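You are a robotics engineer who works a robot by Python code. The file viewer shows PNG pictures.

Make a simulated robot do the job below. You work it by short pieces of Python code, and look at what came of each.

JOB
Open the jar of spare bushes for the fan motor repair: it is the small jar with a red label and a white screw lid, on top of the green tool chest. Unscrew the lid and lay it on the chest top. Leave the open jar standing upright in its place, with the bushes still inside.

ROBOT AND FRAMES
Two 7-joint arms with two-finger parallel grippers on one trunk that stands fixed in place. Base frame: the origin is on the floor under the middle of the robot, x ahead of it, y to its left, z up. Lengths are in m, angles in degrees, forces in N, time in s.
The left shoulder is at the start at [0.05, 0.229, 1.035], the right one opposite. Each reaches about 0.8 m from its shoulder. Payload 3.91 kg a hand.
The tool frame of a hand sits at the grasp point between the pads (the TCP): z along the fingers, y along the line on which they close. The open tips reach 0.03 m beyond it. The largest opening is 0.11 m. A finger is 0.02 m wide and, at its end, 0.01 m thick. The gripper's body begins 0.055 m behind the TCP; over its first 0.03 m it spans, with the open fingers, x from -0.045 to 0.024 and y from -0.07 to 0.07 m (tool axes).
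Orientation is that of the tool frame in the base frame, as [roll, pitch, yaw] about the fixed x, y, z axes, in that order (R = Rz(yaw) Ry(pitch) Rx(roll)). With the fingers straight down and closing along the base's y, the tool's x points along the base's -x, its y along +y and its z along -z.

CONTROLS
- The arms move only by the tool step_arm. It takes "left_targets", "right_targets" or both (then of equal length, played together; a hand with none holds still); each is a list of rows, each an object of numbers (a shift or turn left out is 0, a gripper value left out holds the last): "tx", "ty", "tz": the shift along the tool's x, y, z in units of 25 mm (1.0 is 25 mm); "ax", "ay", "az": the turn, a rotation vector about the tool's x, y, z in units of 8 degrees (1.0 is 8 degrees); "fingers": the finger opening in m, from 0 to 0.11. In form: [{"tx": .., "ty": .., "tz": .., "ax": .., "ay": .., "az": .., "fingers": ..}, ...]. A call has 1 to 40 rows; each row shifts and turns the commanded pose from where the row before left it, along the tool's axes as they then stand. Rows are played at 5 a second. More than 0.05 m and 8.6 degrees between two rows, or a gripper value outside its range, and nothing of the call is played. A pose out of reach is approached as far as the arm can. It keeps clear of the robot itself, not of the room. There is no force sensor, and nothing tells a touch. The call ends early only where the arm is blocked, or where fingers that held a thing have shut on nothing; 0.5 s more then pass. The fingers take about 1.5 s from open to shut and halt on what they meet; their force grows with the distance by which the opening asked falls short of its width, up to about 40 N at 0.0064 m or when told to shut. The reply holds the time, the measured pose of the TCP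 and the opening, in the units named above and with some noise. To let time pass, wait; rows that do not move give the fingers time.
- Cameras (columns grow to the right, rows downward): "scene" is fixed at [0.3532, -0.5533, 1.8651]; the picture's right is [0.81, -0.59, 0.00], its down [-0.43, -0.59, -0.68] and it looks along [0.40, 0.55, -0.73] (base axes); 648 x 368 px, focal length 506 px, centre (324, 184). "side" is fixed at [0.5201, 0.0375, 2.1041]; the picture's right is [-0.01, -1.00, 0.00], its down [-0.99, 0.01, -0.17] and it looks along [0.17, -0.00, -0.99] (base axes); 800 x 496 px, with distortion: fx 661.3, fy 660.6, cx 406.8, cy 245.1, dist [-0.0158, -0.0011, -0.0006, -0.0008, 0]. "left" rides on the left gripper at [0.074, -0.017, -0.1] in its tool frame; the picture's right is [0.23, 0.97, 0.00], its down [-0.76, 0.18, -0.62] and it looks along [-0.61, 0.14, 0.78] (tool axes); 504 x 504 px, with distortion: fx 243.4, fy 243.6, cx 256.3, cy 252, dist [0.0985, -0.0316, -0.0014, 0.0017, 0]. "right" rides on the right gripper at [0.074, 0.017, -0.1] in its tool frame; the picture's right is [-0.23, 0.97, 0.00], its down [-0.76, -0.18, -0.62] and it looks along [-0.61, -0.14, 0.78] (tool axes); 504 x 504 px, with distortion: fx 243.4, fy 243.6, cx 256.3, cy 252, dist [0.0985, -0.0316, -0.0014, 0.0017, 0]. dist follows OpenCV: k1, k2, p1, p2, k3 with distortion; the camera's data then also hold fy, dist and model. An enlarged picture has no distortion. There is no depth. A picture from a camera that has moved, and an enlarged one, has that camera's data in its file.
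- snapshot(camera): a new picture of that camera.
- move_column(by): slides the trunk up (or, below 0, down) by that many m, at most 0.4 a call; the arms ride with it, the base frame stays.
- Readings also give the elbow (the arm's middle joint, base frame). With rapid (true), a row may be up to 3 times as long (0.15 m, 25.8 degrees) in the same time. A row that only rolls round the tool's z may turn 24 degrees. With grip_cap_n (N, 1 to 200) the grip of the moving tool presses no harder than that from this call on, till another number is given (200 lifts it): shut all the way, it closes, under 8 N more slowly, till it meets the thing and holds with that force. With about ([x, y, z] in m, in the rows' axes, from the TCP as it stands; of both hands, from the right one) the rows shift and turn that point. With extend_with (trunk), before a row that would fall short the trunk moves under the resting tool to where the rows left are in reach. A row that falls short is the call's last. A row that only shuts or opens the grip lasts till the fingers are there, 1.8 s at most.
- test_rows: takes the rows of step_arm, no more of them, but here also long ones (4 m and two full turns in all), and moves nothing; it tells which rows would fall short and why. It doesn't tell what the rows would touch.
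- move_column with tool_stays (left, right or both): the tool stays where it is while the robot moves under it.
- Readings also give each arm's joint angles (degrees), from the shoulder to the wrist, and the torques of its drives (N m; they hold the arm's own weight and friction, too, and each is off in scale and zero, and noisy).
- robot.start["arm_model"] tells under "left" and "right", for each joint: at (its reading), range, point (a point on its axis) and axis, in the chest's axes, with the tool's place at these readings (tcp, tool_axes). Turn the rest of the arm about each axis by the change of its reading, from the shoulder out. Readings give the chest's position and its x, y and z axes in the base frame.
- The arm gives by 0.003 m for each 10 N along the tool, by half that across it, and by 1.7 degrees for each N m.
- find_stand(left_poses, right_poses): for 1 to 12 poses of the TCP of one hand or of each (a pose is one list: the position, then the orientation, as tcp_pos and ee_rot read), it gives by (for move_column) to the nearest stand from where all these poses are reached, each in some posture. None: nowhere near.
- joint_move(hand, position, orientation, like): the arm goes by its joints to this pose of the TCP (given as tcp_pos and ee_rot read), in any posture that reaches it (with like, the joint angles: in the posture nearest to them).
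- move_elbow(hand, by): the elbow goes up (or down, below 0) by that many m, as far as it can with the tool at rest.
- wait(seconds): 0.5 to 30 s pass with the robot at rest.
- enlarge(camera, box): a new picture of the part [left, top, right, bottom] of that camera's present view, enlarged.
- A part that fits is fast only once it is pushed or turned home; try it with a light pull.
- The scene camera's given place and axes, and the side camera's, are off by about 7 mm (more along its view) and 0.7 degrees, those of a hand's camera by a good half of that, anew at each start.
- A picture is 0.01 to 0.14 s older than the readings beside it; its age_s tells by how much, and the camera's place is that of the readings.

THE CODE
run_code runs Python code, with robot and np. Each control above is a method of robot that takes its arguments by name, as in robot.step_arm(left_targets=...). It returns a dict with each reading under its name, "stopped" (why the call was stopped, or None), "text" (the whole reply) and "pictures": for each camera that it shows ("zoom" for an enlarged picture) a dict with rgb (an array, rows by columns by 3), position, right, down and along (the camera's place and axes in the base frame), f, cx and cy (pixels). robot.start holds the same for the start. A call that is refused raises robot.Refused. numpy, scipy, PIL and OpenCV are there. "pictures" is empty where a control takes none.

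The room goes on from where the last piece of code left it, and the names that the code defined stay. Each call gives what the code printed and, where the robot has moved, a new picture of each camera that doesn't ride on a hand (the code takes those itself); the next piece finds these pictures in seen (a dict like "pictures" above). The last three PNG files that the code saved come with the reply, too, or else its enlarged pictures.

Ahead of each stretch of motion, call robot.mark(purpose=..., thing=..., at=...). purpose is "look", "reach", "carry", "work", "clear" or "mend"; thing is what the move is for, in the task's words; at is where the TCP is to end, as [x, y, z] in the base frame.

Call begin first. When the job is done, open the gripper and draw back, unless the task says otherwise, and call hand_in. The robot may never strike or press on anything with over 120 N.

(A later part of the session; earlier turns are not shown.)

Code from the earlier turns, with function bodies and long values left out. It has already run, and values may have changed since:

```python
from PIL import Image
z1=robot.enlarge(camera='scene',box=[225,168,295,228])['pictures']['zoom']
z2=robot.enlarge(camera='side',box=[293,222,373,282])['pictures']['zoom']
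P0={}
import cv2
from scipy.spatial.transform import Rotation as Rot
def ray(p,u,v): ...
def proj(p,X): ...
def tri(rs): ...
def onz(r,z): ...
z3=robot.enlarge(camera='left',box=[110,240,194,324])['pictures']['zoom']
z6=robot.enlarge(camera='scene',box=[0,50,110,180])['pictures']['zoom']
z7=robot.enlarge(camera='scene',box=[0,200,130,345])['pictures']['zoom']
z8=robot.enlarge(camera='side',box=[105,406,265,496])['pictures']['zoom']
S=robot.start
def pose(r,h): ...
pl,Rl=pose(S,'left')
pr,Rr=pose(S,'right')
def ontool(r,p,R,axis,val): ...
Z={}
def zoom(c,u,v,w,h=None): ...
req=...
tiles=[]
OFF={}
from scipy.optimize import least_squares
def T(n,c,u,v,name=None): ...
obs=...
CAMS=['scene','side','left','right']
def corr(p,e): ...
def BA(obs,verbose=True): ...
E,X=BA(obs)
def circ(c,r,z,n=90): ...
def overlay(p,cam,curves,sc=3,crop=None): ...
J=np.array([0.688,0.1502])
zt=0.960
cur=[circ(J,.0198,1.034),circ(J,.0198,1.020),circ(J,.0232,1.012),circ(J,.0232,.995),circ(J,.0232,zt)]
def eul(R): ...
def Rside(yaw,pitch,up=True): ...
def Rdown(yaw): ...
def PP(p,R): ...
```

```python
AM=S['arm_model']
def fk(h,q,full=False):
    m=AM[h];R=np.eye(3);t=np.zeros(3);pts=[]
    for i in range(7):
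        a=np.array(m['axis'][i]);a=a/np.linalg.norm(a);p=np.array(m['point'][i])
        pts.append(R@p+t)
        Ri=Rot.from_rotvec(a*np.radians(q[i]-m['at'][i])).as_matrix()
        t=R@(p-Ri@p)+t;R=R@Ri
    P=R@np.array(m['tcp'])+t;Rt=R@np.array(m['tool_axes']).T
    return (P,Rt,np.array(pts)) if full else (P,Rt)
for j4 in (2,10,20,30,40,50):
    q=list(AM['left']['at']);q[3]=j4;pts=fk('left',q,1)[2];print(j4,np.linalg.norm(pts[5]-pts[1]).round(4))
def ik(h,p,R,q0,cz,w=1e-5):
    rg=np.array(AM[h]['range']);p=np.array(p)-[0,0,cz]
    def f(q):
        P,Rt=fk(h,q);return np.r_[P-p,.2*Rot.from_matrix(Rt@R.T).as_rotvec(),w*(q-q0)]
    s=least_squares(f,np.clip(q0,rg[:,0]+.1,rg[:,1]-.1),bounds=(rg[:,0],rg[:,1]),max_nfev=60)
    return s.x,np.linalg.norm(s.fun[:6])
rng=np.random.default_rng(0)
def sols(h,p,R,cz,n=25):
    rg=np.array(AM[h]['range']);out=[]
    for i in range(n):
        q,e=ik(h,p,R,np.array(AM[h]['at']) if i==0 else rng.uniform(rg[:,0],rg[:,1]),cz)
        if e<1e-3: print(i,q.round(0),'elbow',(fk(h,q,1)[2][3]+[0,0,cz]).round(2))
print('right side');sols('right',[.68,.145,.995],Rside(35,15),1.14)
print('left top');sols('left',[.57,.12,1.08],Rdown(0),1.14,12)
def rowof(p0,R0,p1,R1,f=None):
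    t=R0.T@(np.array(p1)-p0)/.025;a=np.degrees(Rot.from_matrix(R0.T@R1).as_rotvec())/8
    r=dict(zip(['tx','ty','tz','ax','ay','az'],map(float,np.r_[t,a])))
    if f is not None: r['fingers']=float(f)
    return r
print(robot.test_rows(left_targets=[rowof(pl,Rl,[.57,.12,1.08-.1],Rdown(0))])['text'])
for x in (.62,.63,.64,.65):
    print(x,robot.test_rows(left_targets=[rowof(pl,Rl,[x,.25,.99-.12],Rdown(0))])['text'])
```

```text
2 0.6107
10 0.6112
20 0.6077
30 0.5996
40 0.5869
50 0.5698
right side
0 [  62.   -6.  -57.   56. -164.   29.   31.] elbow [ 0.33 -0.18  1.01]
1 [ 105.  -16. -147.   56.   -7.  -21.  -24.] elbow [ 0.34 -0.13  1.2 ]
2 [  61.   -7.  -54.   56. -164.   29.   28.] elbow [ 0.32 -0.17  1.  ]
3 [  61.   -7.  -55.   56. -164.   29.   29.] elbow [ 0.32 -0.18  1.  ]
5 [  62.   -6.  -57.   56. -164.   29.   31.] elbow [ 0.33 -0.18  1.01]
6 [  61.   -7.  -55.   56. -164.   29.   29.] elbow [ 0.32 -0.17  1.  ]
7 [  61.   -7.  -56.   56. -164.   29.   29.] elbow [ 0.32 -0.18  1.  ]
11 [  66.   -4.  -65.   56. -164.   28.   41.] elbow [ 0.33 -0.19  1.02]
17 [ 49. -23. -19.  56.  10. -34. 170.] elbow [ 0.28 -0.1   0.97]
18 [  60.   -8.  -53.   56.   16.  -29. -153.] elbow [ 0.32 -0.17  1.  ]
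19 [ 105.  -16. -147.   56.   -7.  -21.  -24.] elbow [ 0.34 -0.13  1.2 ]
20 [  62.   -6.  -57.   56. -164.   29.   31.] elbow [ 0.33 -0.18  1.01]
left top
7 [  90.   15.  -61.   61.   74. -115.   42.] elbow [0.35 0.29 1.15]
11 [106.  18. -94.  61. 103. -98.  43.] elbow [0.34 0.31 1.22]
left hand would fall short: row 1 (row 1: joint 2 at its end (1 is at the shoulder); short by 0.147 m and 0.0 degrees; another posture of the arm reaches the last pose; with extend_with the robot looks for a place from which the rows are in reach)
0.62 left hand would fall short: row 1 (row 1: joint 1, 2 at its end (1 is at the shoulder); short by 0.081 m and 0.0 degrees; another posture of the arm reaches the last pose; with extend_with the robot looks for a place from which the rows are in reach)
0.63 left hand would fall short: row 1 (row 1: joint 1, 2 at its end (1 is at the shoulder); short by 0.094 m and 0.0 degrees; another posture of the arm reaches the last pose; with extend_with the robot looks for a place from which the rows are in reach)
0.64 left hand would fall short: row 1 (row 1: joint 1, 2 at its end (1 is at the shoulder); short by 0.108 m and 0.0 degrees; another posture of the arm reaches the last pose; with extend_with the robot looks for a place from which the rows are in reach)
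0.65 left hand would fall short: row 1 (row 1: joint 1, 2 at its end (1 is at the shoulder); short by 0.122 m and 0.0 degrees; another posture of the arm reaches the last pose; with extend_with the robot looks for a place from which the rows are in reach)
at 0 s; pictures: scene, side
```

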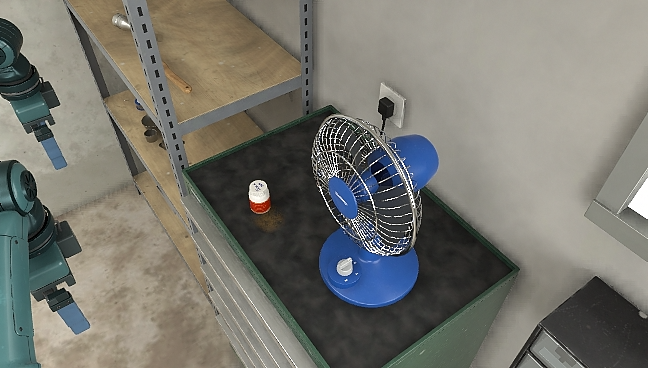

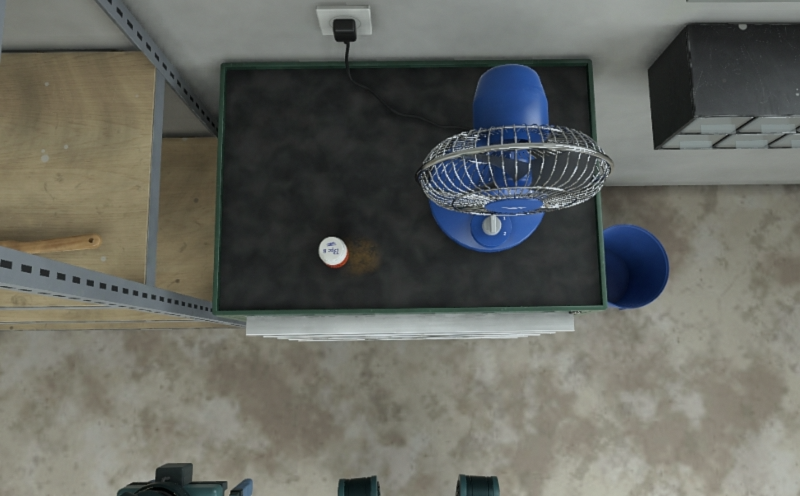

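```python
sc=corr(P0['scene'],E['scene']);sd=corr(P0['side'],E['side'])
print('fan badge',tri([ray(sc,342,197),ray(sd,514,207)]))
print('knob',tri([ray(sc,345,266),ray(sd,492,226)]))
print('guard left',onz(ray(sd,417,174),1.22),'post',onz(ray(sd,214,297),.97))
cz=1.036+.14
Rg=Rside(35,12);pg=np.array([.688,.150,.994])-.012*Rg[:,2]
ppre=pg-.10*Rg[:,2]+[0,0,.015]
print(pg,ppre)
q0=np.array(AM['right']['at'])
qg,e=ik('right',pg,Rg,np.array([85,-2,-100,56,8,-25,-90.]),cz);print(qg.round(),e,fk('right',qg,1)[2][3]+[0,0,cz])
qp,e=ik('right',ppre,Rg,qg,cz);print(qp.round(),e,fk('right',qp,1)[2][3]+[0,0,cz])
for s in np.linspace(0,1,9):
    P,R=fk('right',q0+(qp-q0)*s);print((P+[0,0,cz]).round(3),R[:,2].round(2),R[:,0].round(2))
print(np.degrees(Rot.from_matrix(Rr.T@Rg).as_rotvec()))
print(robot.test_rows(right_targets=[rowof(pr,Rr,ppre-[0,0,.14],Rg)]))
q0=np.array(AM['left']['at'])
ql,e=ik('left',[.60,.17,1.13],Rdown(-200),np.array([106,18,-94,61,103,-98,-160.]),cz);print(ql.round(),e)
for s in np.linspace(0,1,9):
    P,R=fk('left',q0+(ql-q0)*s);print((P+[0,0,cz]).round(3),R[:,2].round(2),R[:,0].round(2))
```

```text
fan badge (array([ 0.7116, -0.1181,  1.229 ]), [0.0011, 0.0011])
knob (array([ 0.728 , -0.118 ,  1.0104]), [0.0014, 0.0014])
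guard left [0.7611 0.0127 1.22  ] post [0.6176 0.358  0.97  ]
[0.6784 0.1433 0.9965] [0.5983 0.0872 1.0323]
[ 77.  -2. -96.  53.  -6. -21. -87.] 1.938799299602071e-06 [ 0.3502 -0.1979  1.1023]
[ 81.  17. -97.  90.  -2. -39. -89.] 1.7501747143862593e-06 [ 0.3486 -0.2987  1.1262]
[ 0.284 -0.052  1.404] [-0.  0. -1.] [-1.  0.  0.]
[0.325 0.01  1.364] [-0.1   0.3  -0.95] [-0.99  0.03  0.11]
[0.361 0.067 1.333] [-0.17  0.58 -0.8 ] [-0.96  0.07  0.26]
[0.4   0.113 1.31 ] [-0.17  0.8  -0.58] [-0.89  0.13  0.44]
[0.446 0.144 1.284] [-0.07  0.93 -0.35] [-0.76  0.17  0.63]
[0.497 0.156 1.248] [ 0.12  0.98 -0.16] [-0.57  0.2   0.8 ]
[0.547 0.15  1.195] [ 0.37  0.93 -0.06] [-0.34  0.2   0.92]
[0.584 0.126 1.121] [ 0.62  0.78 -0.08] [-0.08  0.17  0.98]
[0.598 0.087 1.032] [ 0.8   0.56 -0.21] [0.17 0.12 0.98]
[-94.3108  29.7351 116.5299]
{'stopped': None, 'text': 'every row is in reach', 'every row is in reach': '', 'pictures': {}}
[ 107.   18.  -95.   49.  102. -101. -169.] 1.2428147635343203e-06
[0.351 0.296 1.388] [ 0. -0. -1.] [-1.  0.  0.]
[0.322 0.44  1.376] [ 0.17 -0.2  -0.96] [-0.98  0.09 -0.19]
[0.305 0.541 1.301] [ 0.27 -0.39 -0.88] [-0.9   0.23 -0.38]
[0.328 0.576 1.195] [ 0.28 -0.57 -0.77] [-0.71  0.41 -0.56]
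[0.391 0.542 1.102] [ 0.19 -0.69 -0.69] [-0.38  0.6  -0.7 ]
[0.468 0.455 1.051] [ 0.03 -0.73 -0.69] [ 0.11  0.69 -0.72]
[0.533 0.347 1.045] [-0.12 -0.62 -0.78] [ 0.63  0.56 -0.54]
[0.575 0.246 1.074] [-0.15 -0.36 -0.92] [ 0.96  0.18 -0.23]
[0.6  0.17 1.13] [ 0. -0. -1.] [ 0.94 -0.34  0.  ]
at 0 s; pictures: scene, side
```

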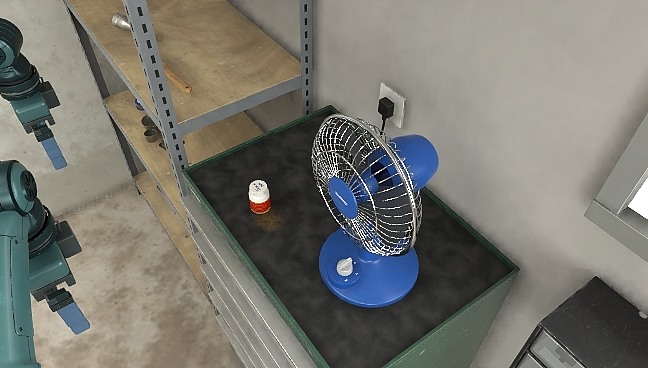

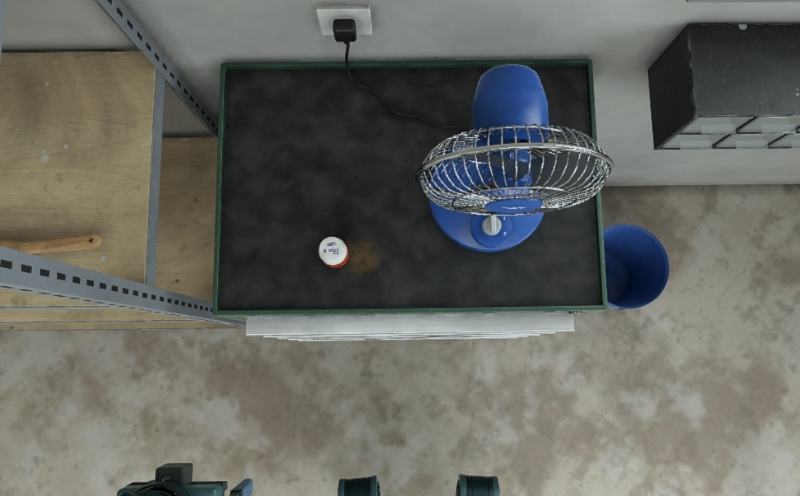

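```python
for xl in (.62,.625,.63,.635):
    print(xl,robot.find_stand(left_poses=[PP([.60,.16,1.075],Rdown(0)),PP([.60,.16,1.12],Rdown(0)),PP([xl,.245,.99],Rdown(0))],right_poses=[PP(pg,Rg),PP([.59,.153,1.025],Rg)])['text'])
# shelf post as vertical line
def vline(specs):
    A=[];b=[]
    for p,uvs in specs:
        for u,v in uvs:
            o,d=ray(p,u,v);n=np.array([-d[1],d[0]]);n/=np.linalg.norm(n);A.append(n);b.append(n@o[:2])
    return np.linalg.lstsq(np.array(A),np.array(b),rcond=None)[0]
print('post',vline([(sc,[(128,0),(165,125)]),(sd,[(0,284),(150,306)]),(corr(P0['left'],E['left']),[(305,310)])]))
q1,e=ik('left',pl,Rl,np.array(AM['left']['at']),cz);print(q1.round(),e)
from scipy.optimize import minimize
rg=np.array(AM['left']['range']);goal=np.array([.60,.16,1.125])
def pathof(qa,qb,n=13):
    o=[fk('left',qa+(qb-qa)*s,1) for s in np.linspace(0,1,n)]
    return np.array([a[0] for a in o])+[0,0,cz],np.array([a[1] for a in o]),np.array([a[2] for a in o])+[0,0,cz]
def dev(P):
    d=P[-1]-P[0];s=np.clip((P-P[0])@d/(d@d),0,1);return np.linalg.norm(P-P[0]-s[:,None]*d,axis=1).max()
def cost(q):
    P,R,pts=pathof(q1,q,9)
    L=np.linalg.norm(np.diff(P,axis=0),axis=1).sum()+np.linalg.norm(P[-1]-goal)
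    W=pts[:,5]
    return L+.15*np.arccos(np.clip(-R[-1][2,2],-1,1))**2+50*max(0,dev(P)-.15)**2+200*max(0,min(P[0,2],P[-1,2])-P[:,2].min()-.02)**2+50*(np.clip(W[:,0]-.46,0,1)**2*(W[:,1]>.3)).sum()+1e-6*(q[6]+150)**2
for st in ([80,55,-70,100,90,-95,-120],[40,55,-20,100,90,-95,-120],[100,40,-90,90,90,-95,-150]):
    b=[(lo+8,hi-8) for lo,hi in rg];b[1]=(0,62)
    s=minimize(cost,np.array(st,float),bounds=b,method='L-BFGS-B',options={'maxiter':40,'eps':.05})
    P,R,pts=pathof(q1,s.x,7);print(s.x.round(),round(s.fun,3),dev(P));print(np.c_[P,R[:,:,2],pts[:,5]].round(2))
```

```text
0.62 by: 0.2
0.625 by: 0.2
0.63 by: None
0.635 by: None
post [0.5965 0.4398]
[ -7. 134.  32. 105. 138. -96.  33.] 1.72959075750467e-06
[   7.   62.   40.  134.   98.  -94. -150.] 0.527 0.027305344249432758
[[ 0.35  0.3   1.25 -0.    0.   -1.    0.35  0.3   1.44]
 [ 0.34  0.32  1.23  0.08 -0.08 -0.99  0.33  0.33  1.42]
 [ 0.34  0.33  1.21  0.17 -0.16 -0.97  0.31  0.36  1.4 ]
 [ 0.34  0.34  1.19  0.28 -0.24 -0.93  0.29  0.38  1.37]
 [ 0.34  0.34  1.18  0.38 -0.32 -0.87  0.27  0.4   1.34]
 [ 0.34  0.33  1.17  0.5  -0.39 -0.78  0.25  0.41  1.31]
 [ 0.35  0.32  1.16  0.6  -0.44 -0.66  0.23  0.41  1.28]]
[   7.   62.   40.  134.   98.  -94. -150.] 0.527 0.027259011446852992
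[[ 0.35  0.3   1.25 -0.    0.   -1.    0.35  0.3   1.44]
 [ 0.34  0.32  1.23  0.08 -0.08 -0.99  0.33  0.33  1.42]
 [ 0.34  0.33  1.21  0.17 -0.16 -0.97  0.31  0.36  1.4 ]
 [ 0.34  0.34  1.19  0.28 -0.24 -0.93  0.29  0.38  1.37]
 [ 0.34  0.34  1.18  0.38 -0.32 -0.87  0.27  0.4   1.34]
 [ 0.34  0.33  1.17  0.5  -0.39 -0.78  0.25  0.41  1.31]
 [ 0.35  0.32  1.16  0.6  -0.44 -0.66  0.23  0.41  1.28]]
[   7.   62.   40.  134.   98.  -94. -151.] 0.527 0.02720394102304119
[[ 0.35  0.3   1.25 -0.    0.   -1.    0.35  0.3   1.44]
 [ 0.34  0.32  1.23  0.08 -0.08 -0.99  0.33  0.33  1.42]
 [ 0.34  0.33  1.21  0.17 -0.16 -0.97  0.31  0.36  1.4 ]
 [ 0.34  0.34  1.19  0.28 -0.24 -0.93  0.29  0.38  1.37]
 [ 0.34  0.34  1.18  0.38 -0.32 -0.87  0.27  0.4   1.34]
 [ 0.34  0.33  1.17  0.5  -0.39 -0.78  0.25  0.41  1.31]
 [ 0.35  0.32  1.16  0.6  -0.44 -0.66  0.23  0.41  1.28]]
at 0 s; pictures: scene, side
```

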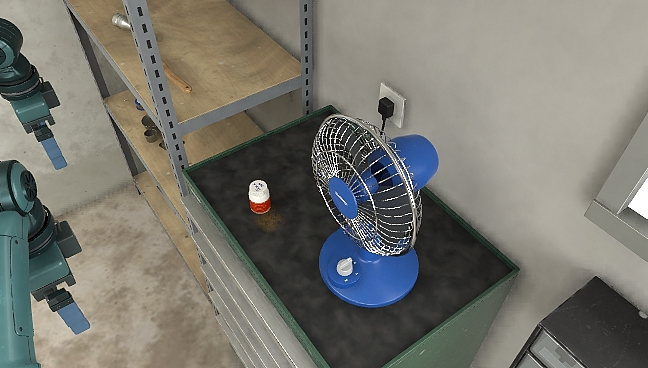

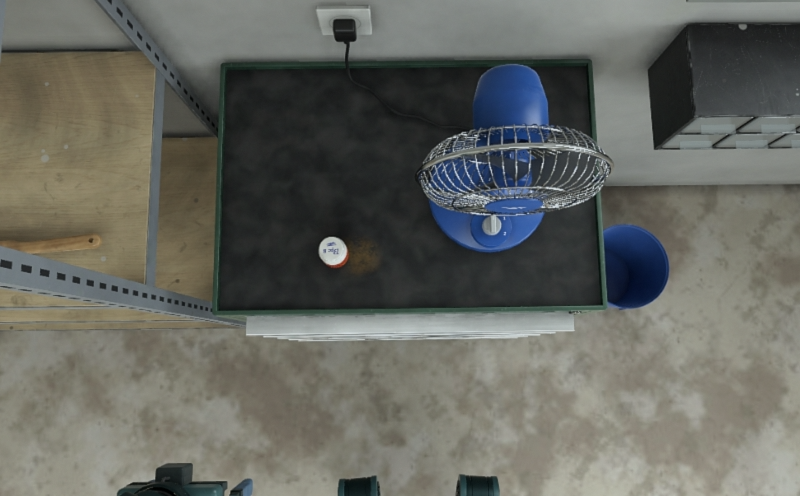

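```python
robot.mark(purpose='reach',thing='jar of spare bushes',at=[float(v) for v in pg])
r=robot.move_column(by=0.16,tool_stays='both');print(r['text']);last=r
cz=r['chest position'][2]
pl,Rl=pose(r,'left');pr,Rr=pose(r,'right')
Jw=np.array([.60,.16]);pw=pg+np.r_[Jw-J,.03]
print(robot.test_rows(right_targets=[rowof(pr,Rr,ppre,Rg),rowof(ppre,Rg,pg,Rg),rowof(pg,Rg,pw,Rg)])['text'])
```

```text
time: 2.8
left_tcp_pos: [0.3517, 0.2949, 1.2463]
left_ee_rot: [180.0, 0.0, 179.9]
left_width: 0.1099
left_joint angles: [-7.2, 132.6, 30.8, 107.8, 136.2, -92.7, 33.8]
left_joint torques: [8.18, 9.12, 3.02, -5.6, 0.11, -0.09, -0.06]
left_elbow: [0.0928, 0.4534, 1.4047]
right_tcp_pos: [0.2836, -0.0528, 1.2625]
right_ee_rot: [179.9, 0.0, 179.8]
right_width: 0.1099
right_joint angles: [148.3, 25.0, -101.7, 108.1, -36.0, 89.5, -102.8]
right_joint torques: [8.26, 0.16, 4.04, -3.98, 0.17, 0.04, -0.08]
right_elbow: [0.2049, -0.3419, 1.435]
trunk travel left (down, up): [-0.415, 0.088]
chest position: [0.0009, -0.0002, 1.1945]
chest axes: [[1.0, 0.0, 0.0], [0.0, 1.0, 0.0], [0.0, 0.0, 1.0]]
every row is in reach
at 3 s; pictures: scene, side
```

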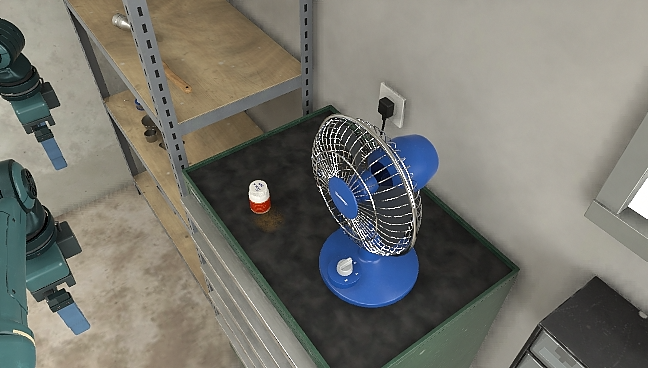

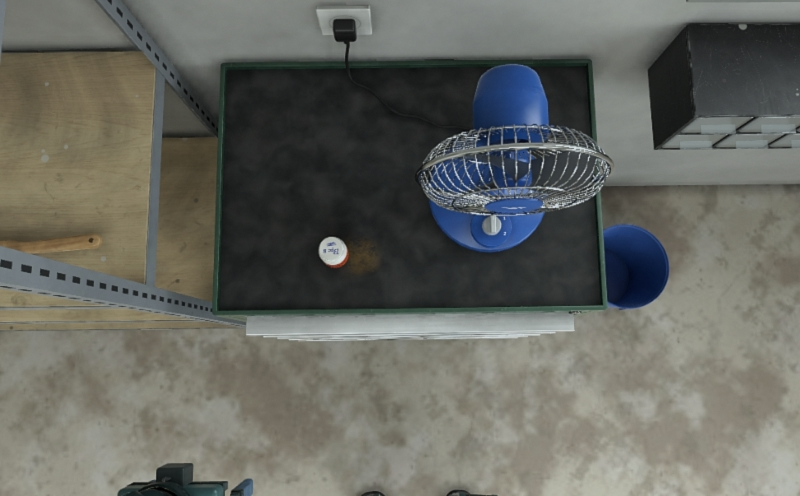

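```python
def ease(n,a=.22):
    t=(np.arange(n)+.5)/n;v=np.minimum(1,np.minimum(t,1-t)/a);return np.cumsum(v)/v.sum()
def bez(C,s):
    C=[np.array(c,float) for c in C]
    while len(C)>1: C=[a+(b-a)*s for a,b in zip(C[:-1],C[1:])]
    return C[0]
def curve(C,ss):
    u=np.linspace(0,1,200);P=np.array([bez(C,s) for s in u]);L=np.r_[0,np.cumsum(np.linalg.norm(np.diff(P,axis=0),axis=1))]
    return [bez(C,np.interp(s*L[-1],L,u)) for s in ss]
def slerp(R0,R1,s): return R0@Rot.from_rotvec(Rot.from_matrix(R0.T@R1).as_rotvec()*s).as_matrix()
def mkrows(p0,R0,poses,fs=None):
    rows=[]
    for i,(p,R) in enumerate(poses):
        rows.append(rowof(p0,R0,p,R,None if fs is None else fs[i]));p0,R0=np.array(p),R
    return rows
def lim(rows): return max(np.linalg.norm([r['tx'],r['ty'],r['tz']])*25 for r in rows),max(np.linalg.norm([r['ax'],r['ay'],r['az']])*8 for r in rows)
print(robot.snapshot(camera='side').keys())
Rg=Rside(35,15);pg=np.array([.688,.150,.996])-.012*Rg[:,2]
ppre=pg-.075*Rg[:,2]+[0,0,.008]
pr0=np.array([.2845,-.0526,1.2632]);Rr0=Rot.from_euler('xyz',[179.9,0,179.85],degrees=True).as_matrix()
ss=ease(24)
Ps=curve([pr0,pr0+(ppre-pr0)*.3,ppre-.10*Rg[:,2]+[0,0,.025],ppre],ss)
poses=[(p,slerp(Rr0,Rg,s)) for p,s in zip(Ps,ss)]
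rows=mkrows(pr0,Rr0,poses,[.11]*12+[.08]*12);print(lim(rows))
t=robot.test_rows(right_targets=rows+[rowof(ppre,Rg,pg,Rg)])['text'];print(t)
if 'every row' in t:
    robot.mark(purpose='reach',thing='jar of spare bushes',at=[float(v) for v in pg])
    r=robot.step_arm(right_targets=rows);print(r['text']);last=r
    cmd={'right':(ppre,Rg)};print(ppre,eul(Rg))
    h1=robot.snapshot(camera='right')['pictures']['right'];Image.fromarray(h1['rgb']).resize((1008,1008),Image.LANCZOS).save('r.png')
```

```text
dict_keys(['stopped', 'text', 'taken', 'pictures'])
(np.float64(23.41055313524369), np.float64(8.124940946387426))
every row is in reach
time: 7.9
left_tcp_pos: [0.3515, 0.2968, 1.248]
left_ee_rot: [180.0, 0.0, 179.9]
left_width: 0.1099
left_joint angles: [-7.2, 132.6, 30.8, 107.9, 136.2, -92.7, 33.8]
left_joint torques: [8.14, 9.03, 2.88, -5.23, -0.04, -0.01, 0.01]
left_elbow: [0.092, 0.4483, 1.4076]
right_tcp_pos: [0.6184, 0.1022, 1.0254]
right_ee_rot: [-179.9, -74.9, 35.0]
right_width: 0.08
right_joint angles: [99.7, 3.4, -127.5, 80.6, -5.8, -35.3, -51.6]
right_joint torques: [14.69, -0.28, 5.52, -1.77, -0.43, -0.58, 0.03]
right_elbow: [0.3595, -0.2305, 1.2369]
right joints allow a turn about the tool's z of: [280.0, -140.0]
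trunk travel left (down, up): [-0.415, 0.088]
chest position: [-0.0003, -0.0004, 1.1958]
chest axes: [[1.0, 0.0, 0.0001], [0.0, 1.0, 0.0], [-0.0001, 0.0, 1.0]]
[0.6192 0.1018 1.0265] [-180.  -75.   35.]
at 8 s; pictures: scene, side, r.png
```

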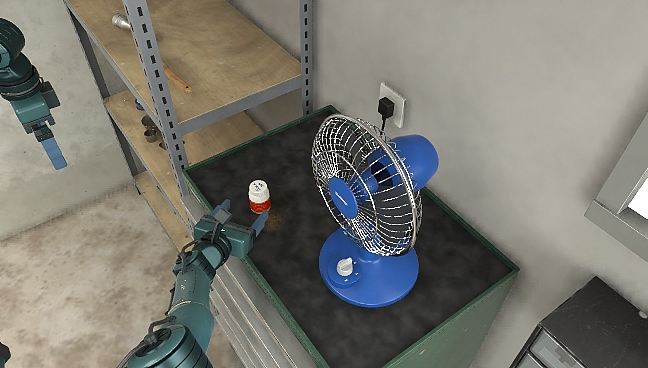

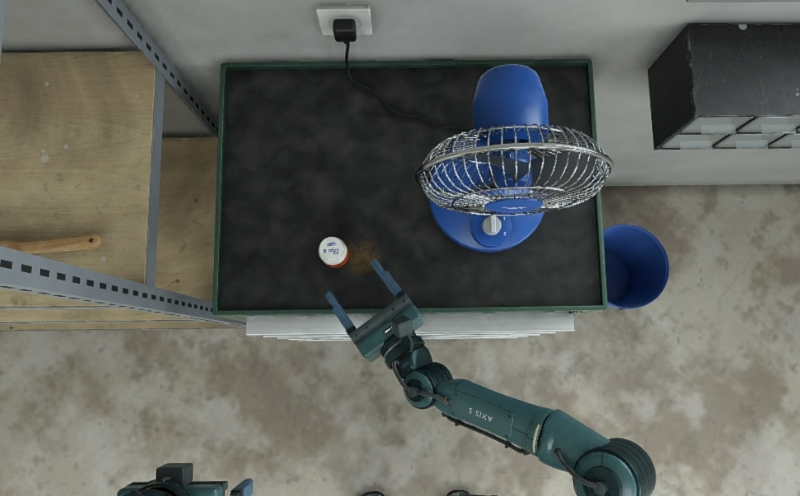

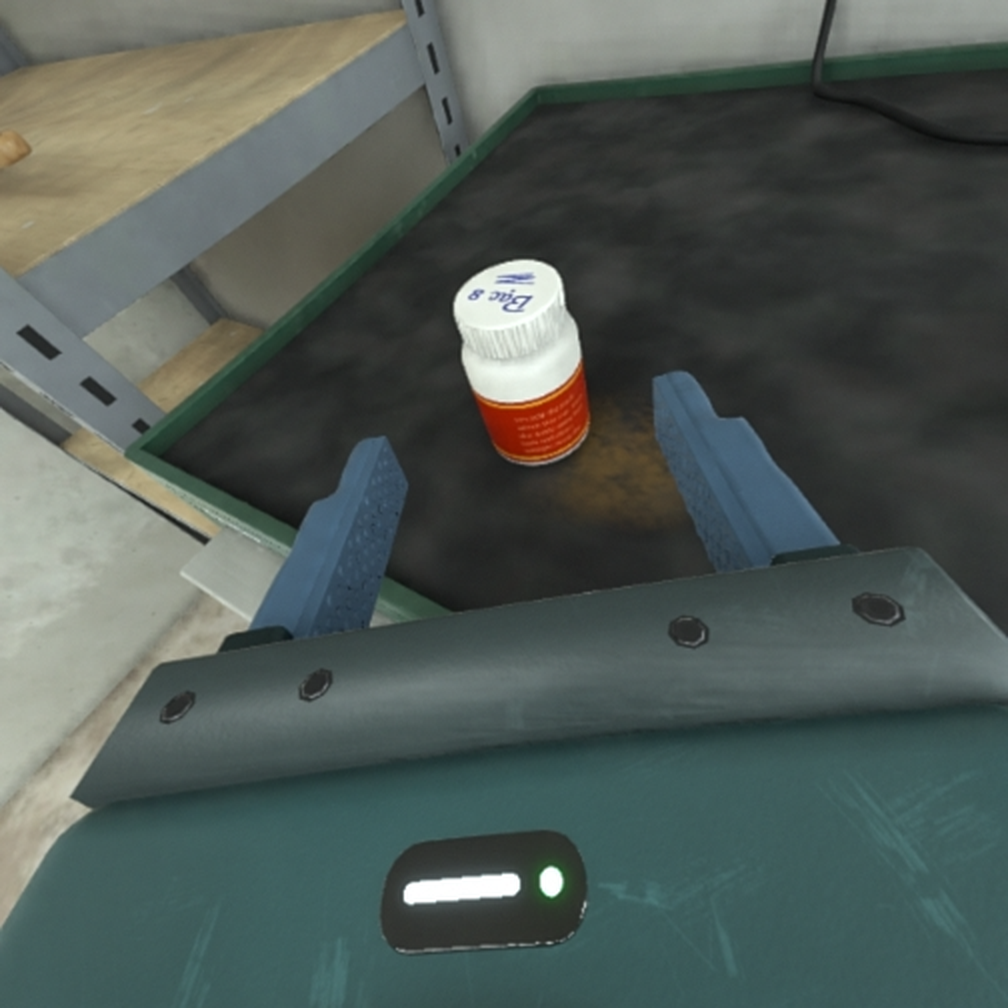

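```python
a1=robot.enlarge(camera='right',box=[200,120,320,240])['pictures']['zoom']
a2=robot.enlarge(camera='side',box=[285,228,418,311])['pictures']['zoom']
a3=robot.enlarge(camera='scene',box=[195,172,303,233])['pictures']['zoom']
a4=robot.enlarge(camera='right',box=[30,185,114,269])['pictures']['zoom']
a5=robot.enlarge(camera='right',box=[228,6,312,90])['pictures']['zoom']
def fingers(p,R,w):
    out=[]
    for s in(-1,1):
        y0,y1=s*w/2,s*(w/2+.008)
        pts=np.array([[.01,y0,-.04],[.01,y0,.03],[-.01,y0,.03],[-.01,y0,-.04],[-.01,y0,.03],[-.01,y1,.03],[.01,y1,.03],[.01,y0,.03]])
        out.append(p+pts@R.T)
    return out
cur=[circ(J,.020,1.034),circ(J,.020,1.020),circ(J,.0235,1.012),circ(J,.0235,1.003),circ(J,.0235,.968)]
fg=fingers(ppre,Rg,.08)
Image.fromarray(np.hstack([cv2.resize(a1['rgb'],None,fx=2,fy=2,interpolation=cv2.INTER_CUBIC),overlay(a1,'right',cur,2)])).save('a1.png')
o2=overlay(a2,'side',fg,2);o3=overlay(a3,'scene',fg,2)
Image.fromarray(np.vstack([o2,np.pad(o3,((0,0),(0,o2.shape[1]-o3.shape[1]),(0,0)))])).save('a2.png')
Image.fromarray(np.hstack([a4['rgb'],a5['rgb']])).save('a4.png')
print(a1['position'],h1['position'],a4['position'],ppre+Rg@[.074,.017,-.1],o2.shape)
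print(fk('right',last['right_joint angles'])[0]+last['chest position'])
```

```text
[0.5661 0.0418 1.1214] [0.5661 0.0418 1.1214] [0.5661 0.0418 1.1214] [0.5655 0.0435 1.1239] (998, 1600, 3)
[0.6188 0.1017 1.0253]
at 8 s; pictures: a2.png, a4.png
```

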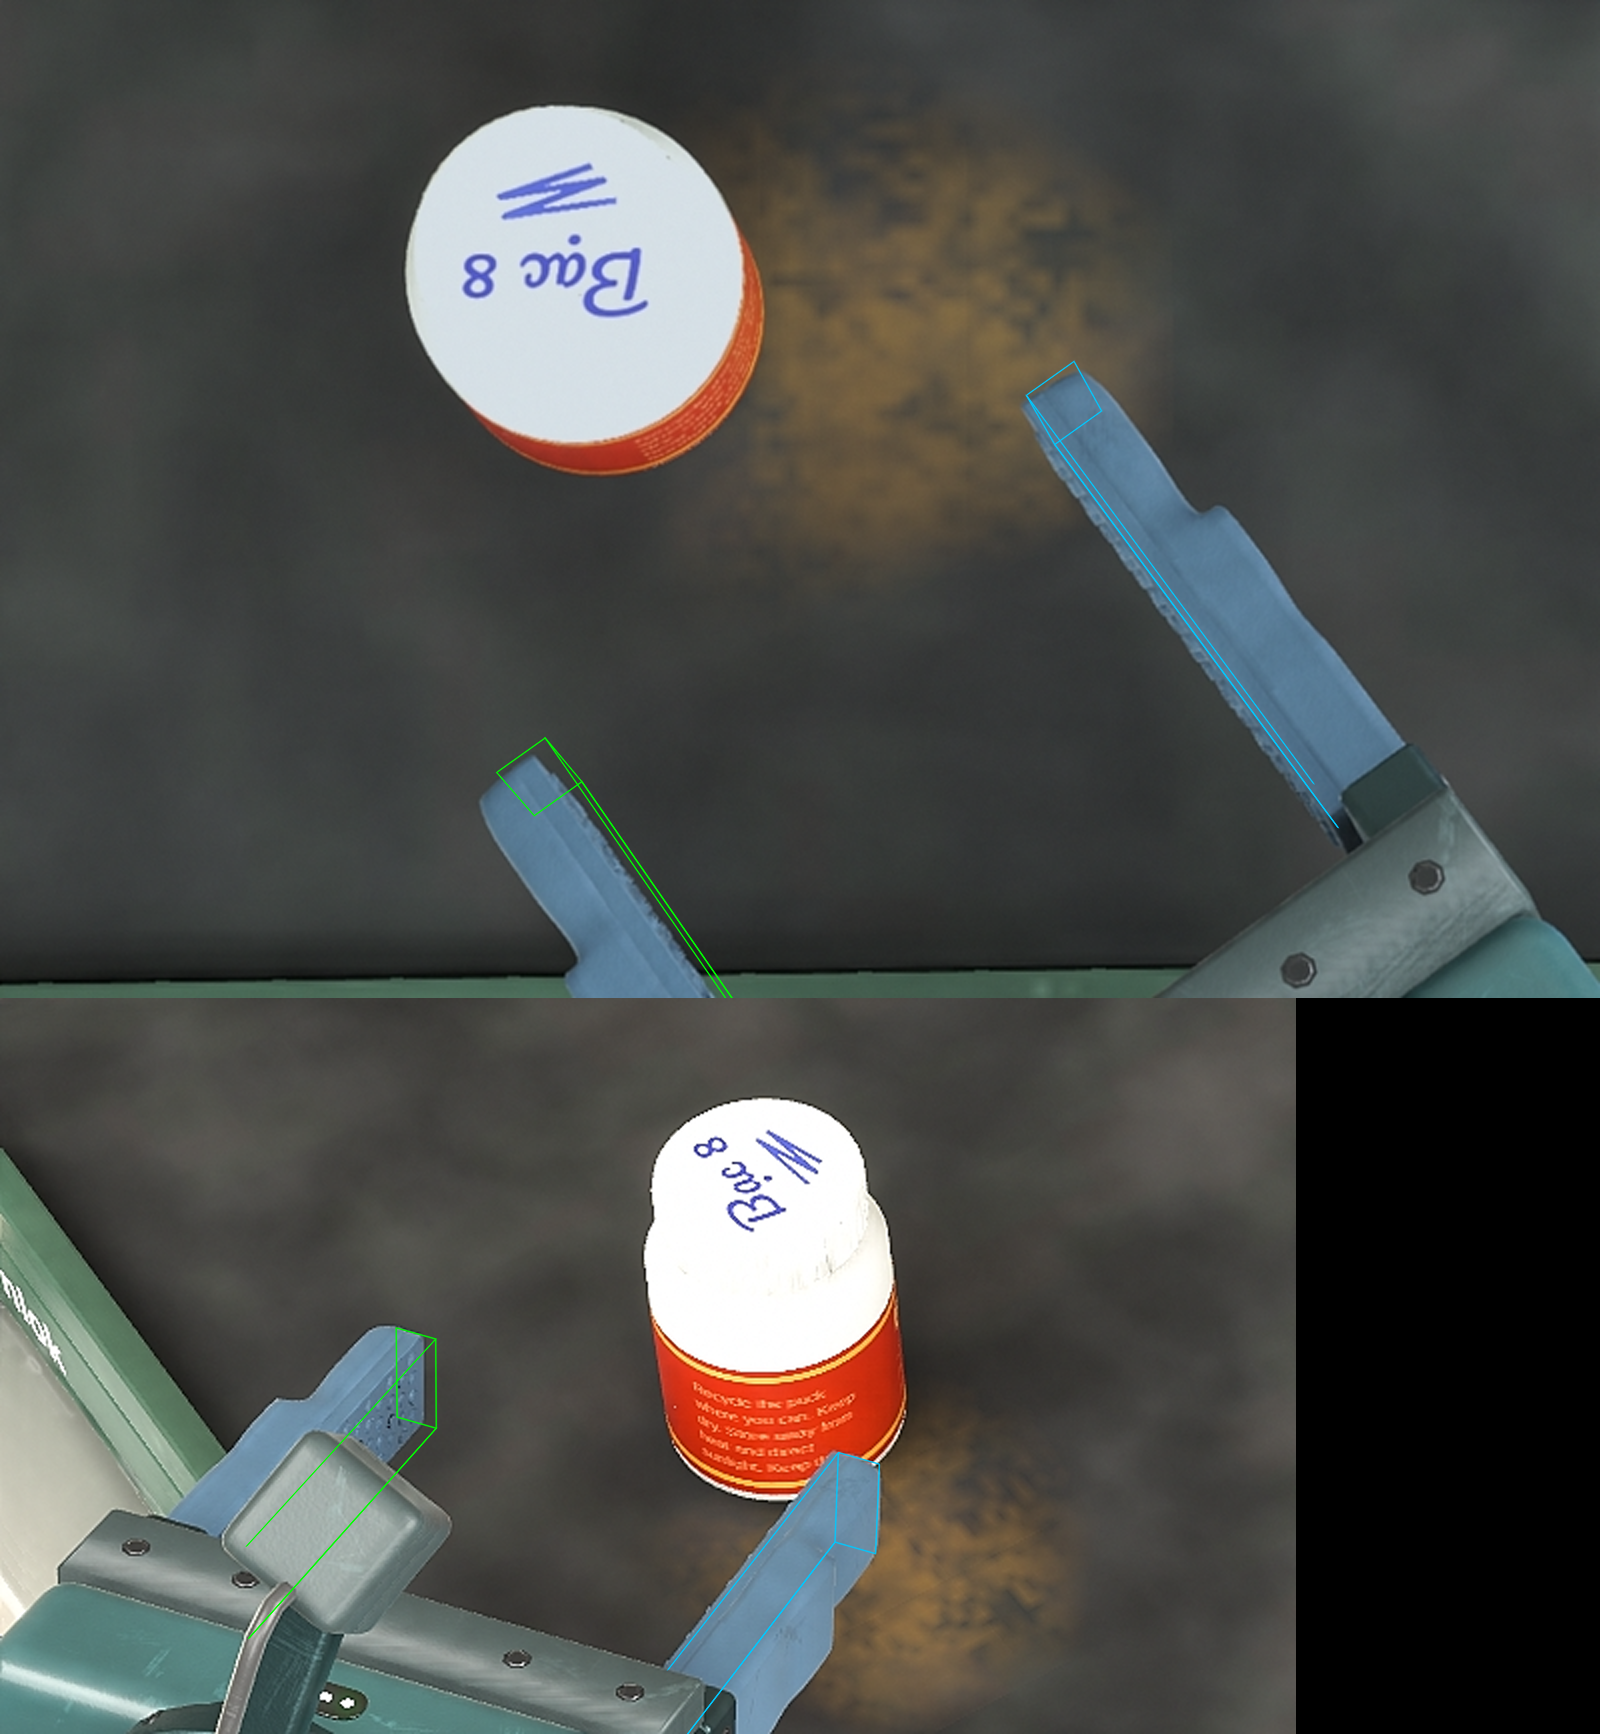

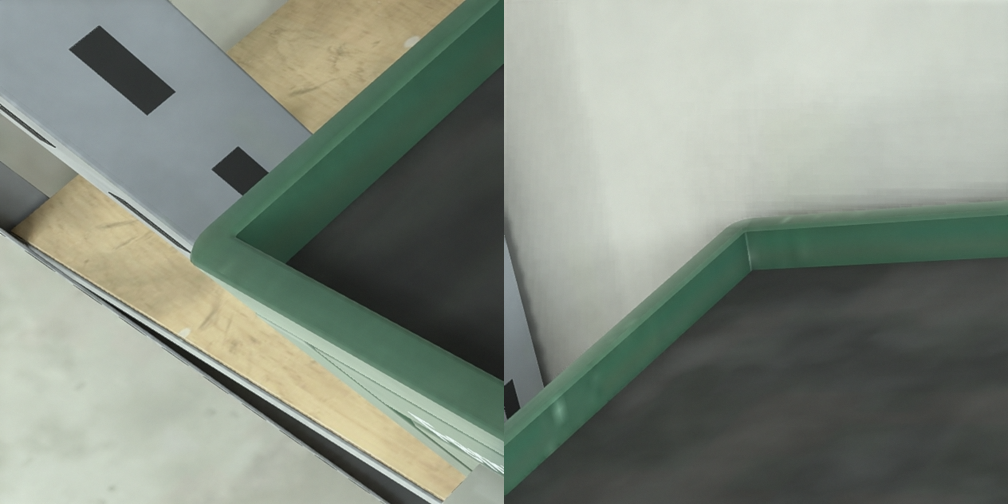

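View /workdir/runs/start0/a1.png

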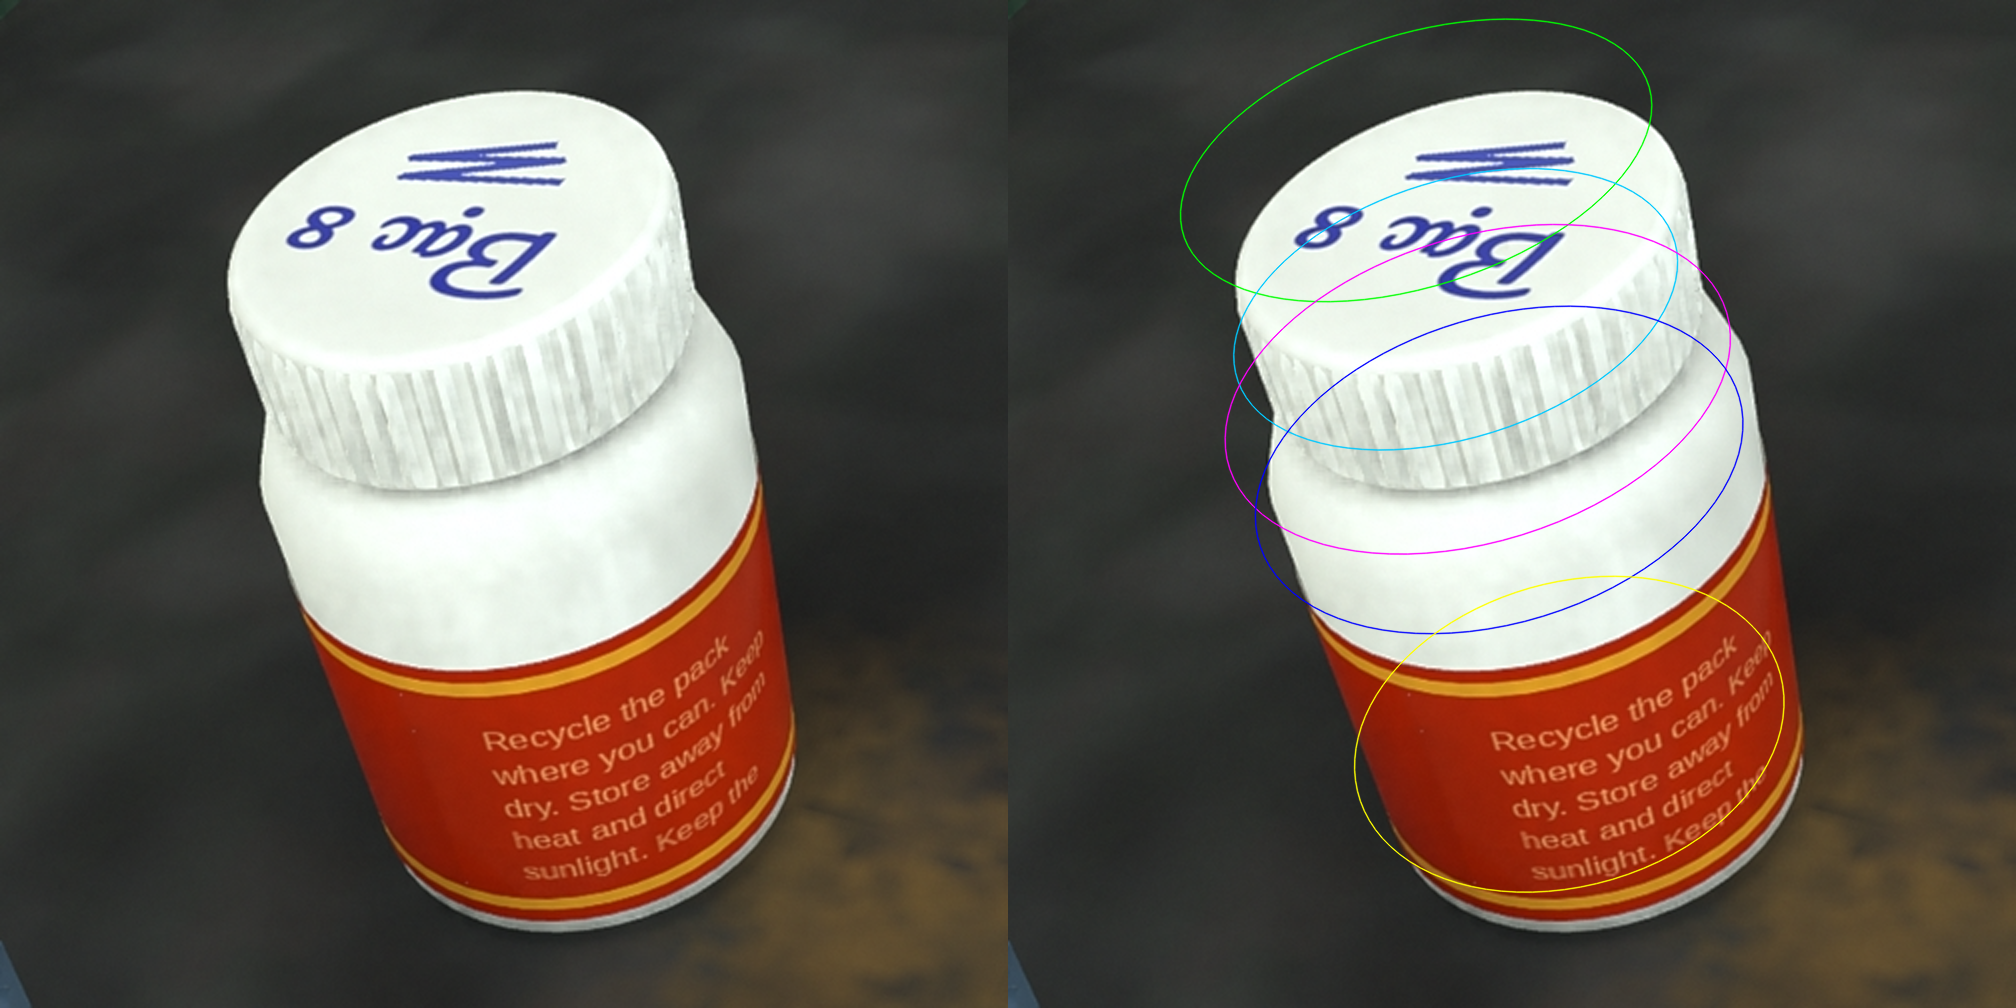

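```python
def camM(p): return np.stack([p['right'],p['down'],p['along']],1)
MNT={}
for h,s in(('left',-1),('right',1)):
    R=pose(S,h)[1];MNT[h]=(np.array([.074,s*.017,-.1]),Rot.from_matrix(R.T@camM(S['pictures'][h])).as_matrix())
    print(h,R.T@(S['pictures'][h]['position']-pose(S,h)[0]),MNT[h][1].T)
print((pose(last,'right')[1].T@camM(h1)).T)
def place(pic,h,p,R):
    q=dict(pic);q['position']=p+R@MNT[h][0];q['right'],q['down'],q['along']=(R@MNT[h][1]).T;return q
pe=np.array([.6188,.1019,1.0256]);Re=Rot.from_euler('xyz',[-179.95,-74.95,35],degrees=True).as_matrix()
A1,A4,A5,H1=[place(a,'right',pe,Re) for a in(a1,a4,a5,h1)]
obs2=list(obs)+[('right',A1,320/2,228/2,'8',.002),('right',A1,471/2,212/2,'dot',.002),('right',A4,232,236,'FL',.002),('right',A5,745-504,232,'BL',.0015),('right',A5,751-504,270,'BLb',.0015)]
for i,(ur,us) in enumerate(zip([(177,707),(315,684),(689,631),(878,608)],[(135,549),(245,581),(516,660),(629,693)])):
    obs2+=[('right',H1,ur[0]/2,ur[1]/2,'s%d'%i,.004),('scene',a3,us[0]/2,us[1]/2,'s%d'%i,.0005)]
obs2+=[('side',a2,1298/2,970/2,'s2',.0005),('side',a2,1426/2,876/2,'s3',.0005)]
tp=lambda v:pe+Re@np.array(v)
obs2+=[('side',a2,537/2,752/2,tp([.009,-.04,.03]),.0008),('side',a2,1020/2,405/2,tp([.009,.04,.03]),.0008),
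       ('scene',a3,424/2,380/2,tp([0,-.04,.029]),.0012),('scene',a3,878/2,508/2,tp([0,.049,.029]),.0012),
       ('right',H1,397/2,460/2,tp([0,-.04,.029]),.008),('right',H1,654/2,404/2,tp([0,.04,.029]),.008)]
E,X=BA(obs2)
for i in range(4): print(Re.T@(X['s%d'%i]-pe))
# fit the jar's rings
q1_,q2_,q3_=corr(A1,E['right']),corr(a2,E['side']),corr(a3,E['scene'])
rings={'top':[(q1_,[(240,250),(300,178),(400,116),(520,91),(620,115),(665,158)]),(q2_,[(440,165),(490,121),(565,105)]),(q3_,[(665,148),(710,112),(765,99),(830,122)])],
'lidb':[(q1_,[(300,460),(360,484),(430,490),(520,474),(600,436),(660,385)])],
'labt':[(q1_,[(330,637),(400,666),(470,670),(560,652),(660,602),(730,540)]),(q2_,[(500,425),(580,442),(660,415),(720,355),(744,280)]),(q3_,[(680,350),(765,373),(850,350)])],
'labb':[(q1_,[(440,893),(500,916),(570,920),(660,897),(740,845)]),(q2_,[(540,463),(605,475),(690,447),(750,375)]),(q3_,[(700,474),(740,492),(780,496)])],
'bot':[(q1_,[(500,926),(570,932),(660,909),(740,858)]),(q3_,[(740,498),(775,503)])]}
def rres(x):
    r=[]
    for k,(n,rad) in enumerate([('top',x[2]-.0003),('lidb',x[2]),('labt',x[3]),('labb',x[3]),('bot',x[3]-.0005)]):
        for q,uvs in rings[n]:
            for u,v in uvs: r.append(np.linalg.norm(onz(ray(q,u/2,v/2),x[4+k])[:2]-x[:2])-rad)
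    return np.array(r)
s=least_squares(rres,[.688,.15,.02,.0235,1.034,1.02,1.0,.97,.965]);print(s.x,np.abs(s.fun).max())
```

```text
left [ 0.0737 -0.0166 -0.1006] [[ 0.2302  0.9731  0.0004]
 [-0.7606  0.1802 -0.6237]
 [-0.607   0.1433  0.7817]]
right [ 0.0753  0.0173 -0.0989] [[-0.2261  0.9741  0.0004]
 [-0.7617 -0.1766 -0.6235]
 [-0.6072 -0.1413  0.7819]]
[[-0.2288  0.9734  0.0036]
 [-0.7624 -0.177  -0.6223]
 [-0.6052 -0.1452  0.7827]]
cost 14.744158811429685 [0.5 0.6 0.3 0.5 0.7 0.4 1.  0.2 0.5 0.3 0.4 0.2 0.2 1.6 0.5 1.2 1.5 1.2
 0.4 0.8 1.4 1.1 0.3 0.6 0.4 0.1 0.8 0.1 0.2 0.1 0.1 0.1 0.3 0.2 0.3 0.1
 0.3 0.7 0.1 0.1 0.9 0.3 0.4]
scene [0.0024 0.004  0.0024] [ 0.2468  0.1998 -0.5756]
side [0.0006 0.0028 0.0011] [-0.3602  0.4422  0.0928]
left [-0.0017 -0.0023  0.004 ] [ 0.276  -0.062   0.0513]
right [-0.0023 -0.0003 -0.0017] [-0.2537 -0.0119  0.3418]
8 [0.6858 0.1604 1.0301] [0.0007 0.0007 0.001 ]
BL [1.0375 0.35   0.9685] [0.0015 0.0015 0.001 ]
BLb [1.0374 0.3498 0.9582] [0.0015 0.0015 0.0013]
BR [ 1.0356 -0.3119  0.9685] [0.0022 0.0012 0.001 ]
FL [0.595  0.3516 0.9685] [0.0009 0.001  0.001 ]
FR [ 0.5929 -0.3103  0.9685] [0.0014 0.0012 0.001 ]
dot [0.6905 0.1479 1.0302] [0.0007 0.0007 0.001 ]
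s0 [0.5468 0.1081 1.0626] [0.0006 0.0015 0.0018]
s1 [0.5587 0.091  1.0629] [0.0006 0.0018 0.0024]
s2 [0.5874 0.0498 1.0631] [0.0006 0.0006 0.0013]
s3 [0.5993 0.033  1.0628] [0.0006 0.0006 0.0012]
[ 0.0213 -0.0465 -0.0631]
[ 0.0216 -0.0256 -0.0633]
[ 0.0217  0.0246 -0.0635]
[ 0.0215  0.0452 -0.0633]
[0.6905 0.1507 0.0194 0.0235 1.0288 1.0163 0.9995 0.9637 0.9611] 0.0009842928383092461
at 8 s; pictures: none, as the robot has not moved
```

```python
J=np.array([.6900,.1504]);zmat=.959
Rg2=Rside(35,14);pg=np.r_[J,.9915]-.016*Rg2[:,2]
ss=ease(8,.3);fw=np.array([np.cos(np.radians(35)),np.sin(np.radians(35)),0])
Ps=curve([pe,pg-.03*Rg2[:,2],pg],ss)
rows=mkrows(pe,Re,[(p,slerp(Re,Rg2,s)) for p,s in zip(Ps,ss)],[.08]*4+[.068]*4)
robot.mark(purpose='reach',thing='jar of spare bushes',at=[float(v) for v in pg])
r=robot.step_arm(right_targets=rows+[{'fingers':.03}],grip_cap_n=40);print(r['text']);last=r;print(pg)
def fkb(r,h):
    P,R=fk(h,r[h+'_joint angles']);C=np.array(r['chest axes']).T;return C@P+r['chest position'],C@R
print(fkb(r,'right')[0]);r_grip=r
h2=robot.snapshot(camera='right')['pictures']['right'];Image.fromarray(h2['rgb']).resize((1008,1008),Image.LANCZOS).save('r.png')
g1=robot.enlarge(camera='right',box=[170,120,350,300])['pictures']['zoom']
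```

```text
time: 10.5
left_tcp_pos: [0.3516, 0.2968, 1.248]
left_ee_rot: [180.0, 0.0, 179.9]
left_width: 0.1099
left_joint angles: [-7.2, 132.6, 30.8, 107.9, 136.2, -92.6, 33.8]
left_joint torques: [8.18, 8.53, 2.92, -5.23, -0.03, 0.0, 0.01]
left_elbow: [0.092, 0.4483, 1.4076]
right_tcp_pos: [0.6764, 0.1419, 0.9955]
right_ee_rot: [179.6, -76.1, 35.3]
right_width: 0.0443
right_joint angles: [88.2, -7.7, -125.0, 51.6, -11.5, -22.9, -49.6]
right_joint torques: [15.87, -1.04, 4.49, -1.7, -0.17, -0.67, 0.0]
right_elbow: [0.3533, -0.1696, 1.1737]
right joints allow a turn about the tool's z of: [230.0, -150.0]
trunk travel left (down, up): [-0.415, 0.088]
chest position: [-0.0003, -0.0004, 1.1958]
chest axes: [[1.0, 0.0, 0.0], [0.0, 1.0, 0.0], [0.0, 0.0, 1.0]]
[0.6773 0.1415 0.9954]
[0.6771 0.1417 0.9959]
at 11 s; pictures: scene, side, r.png
```

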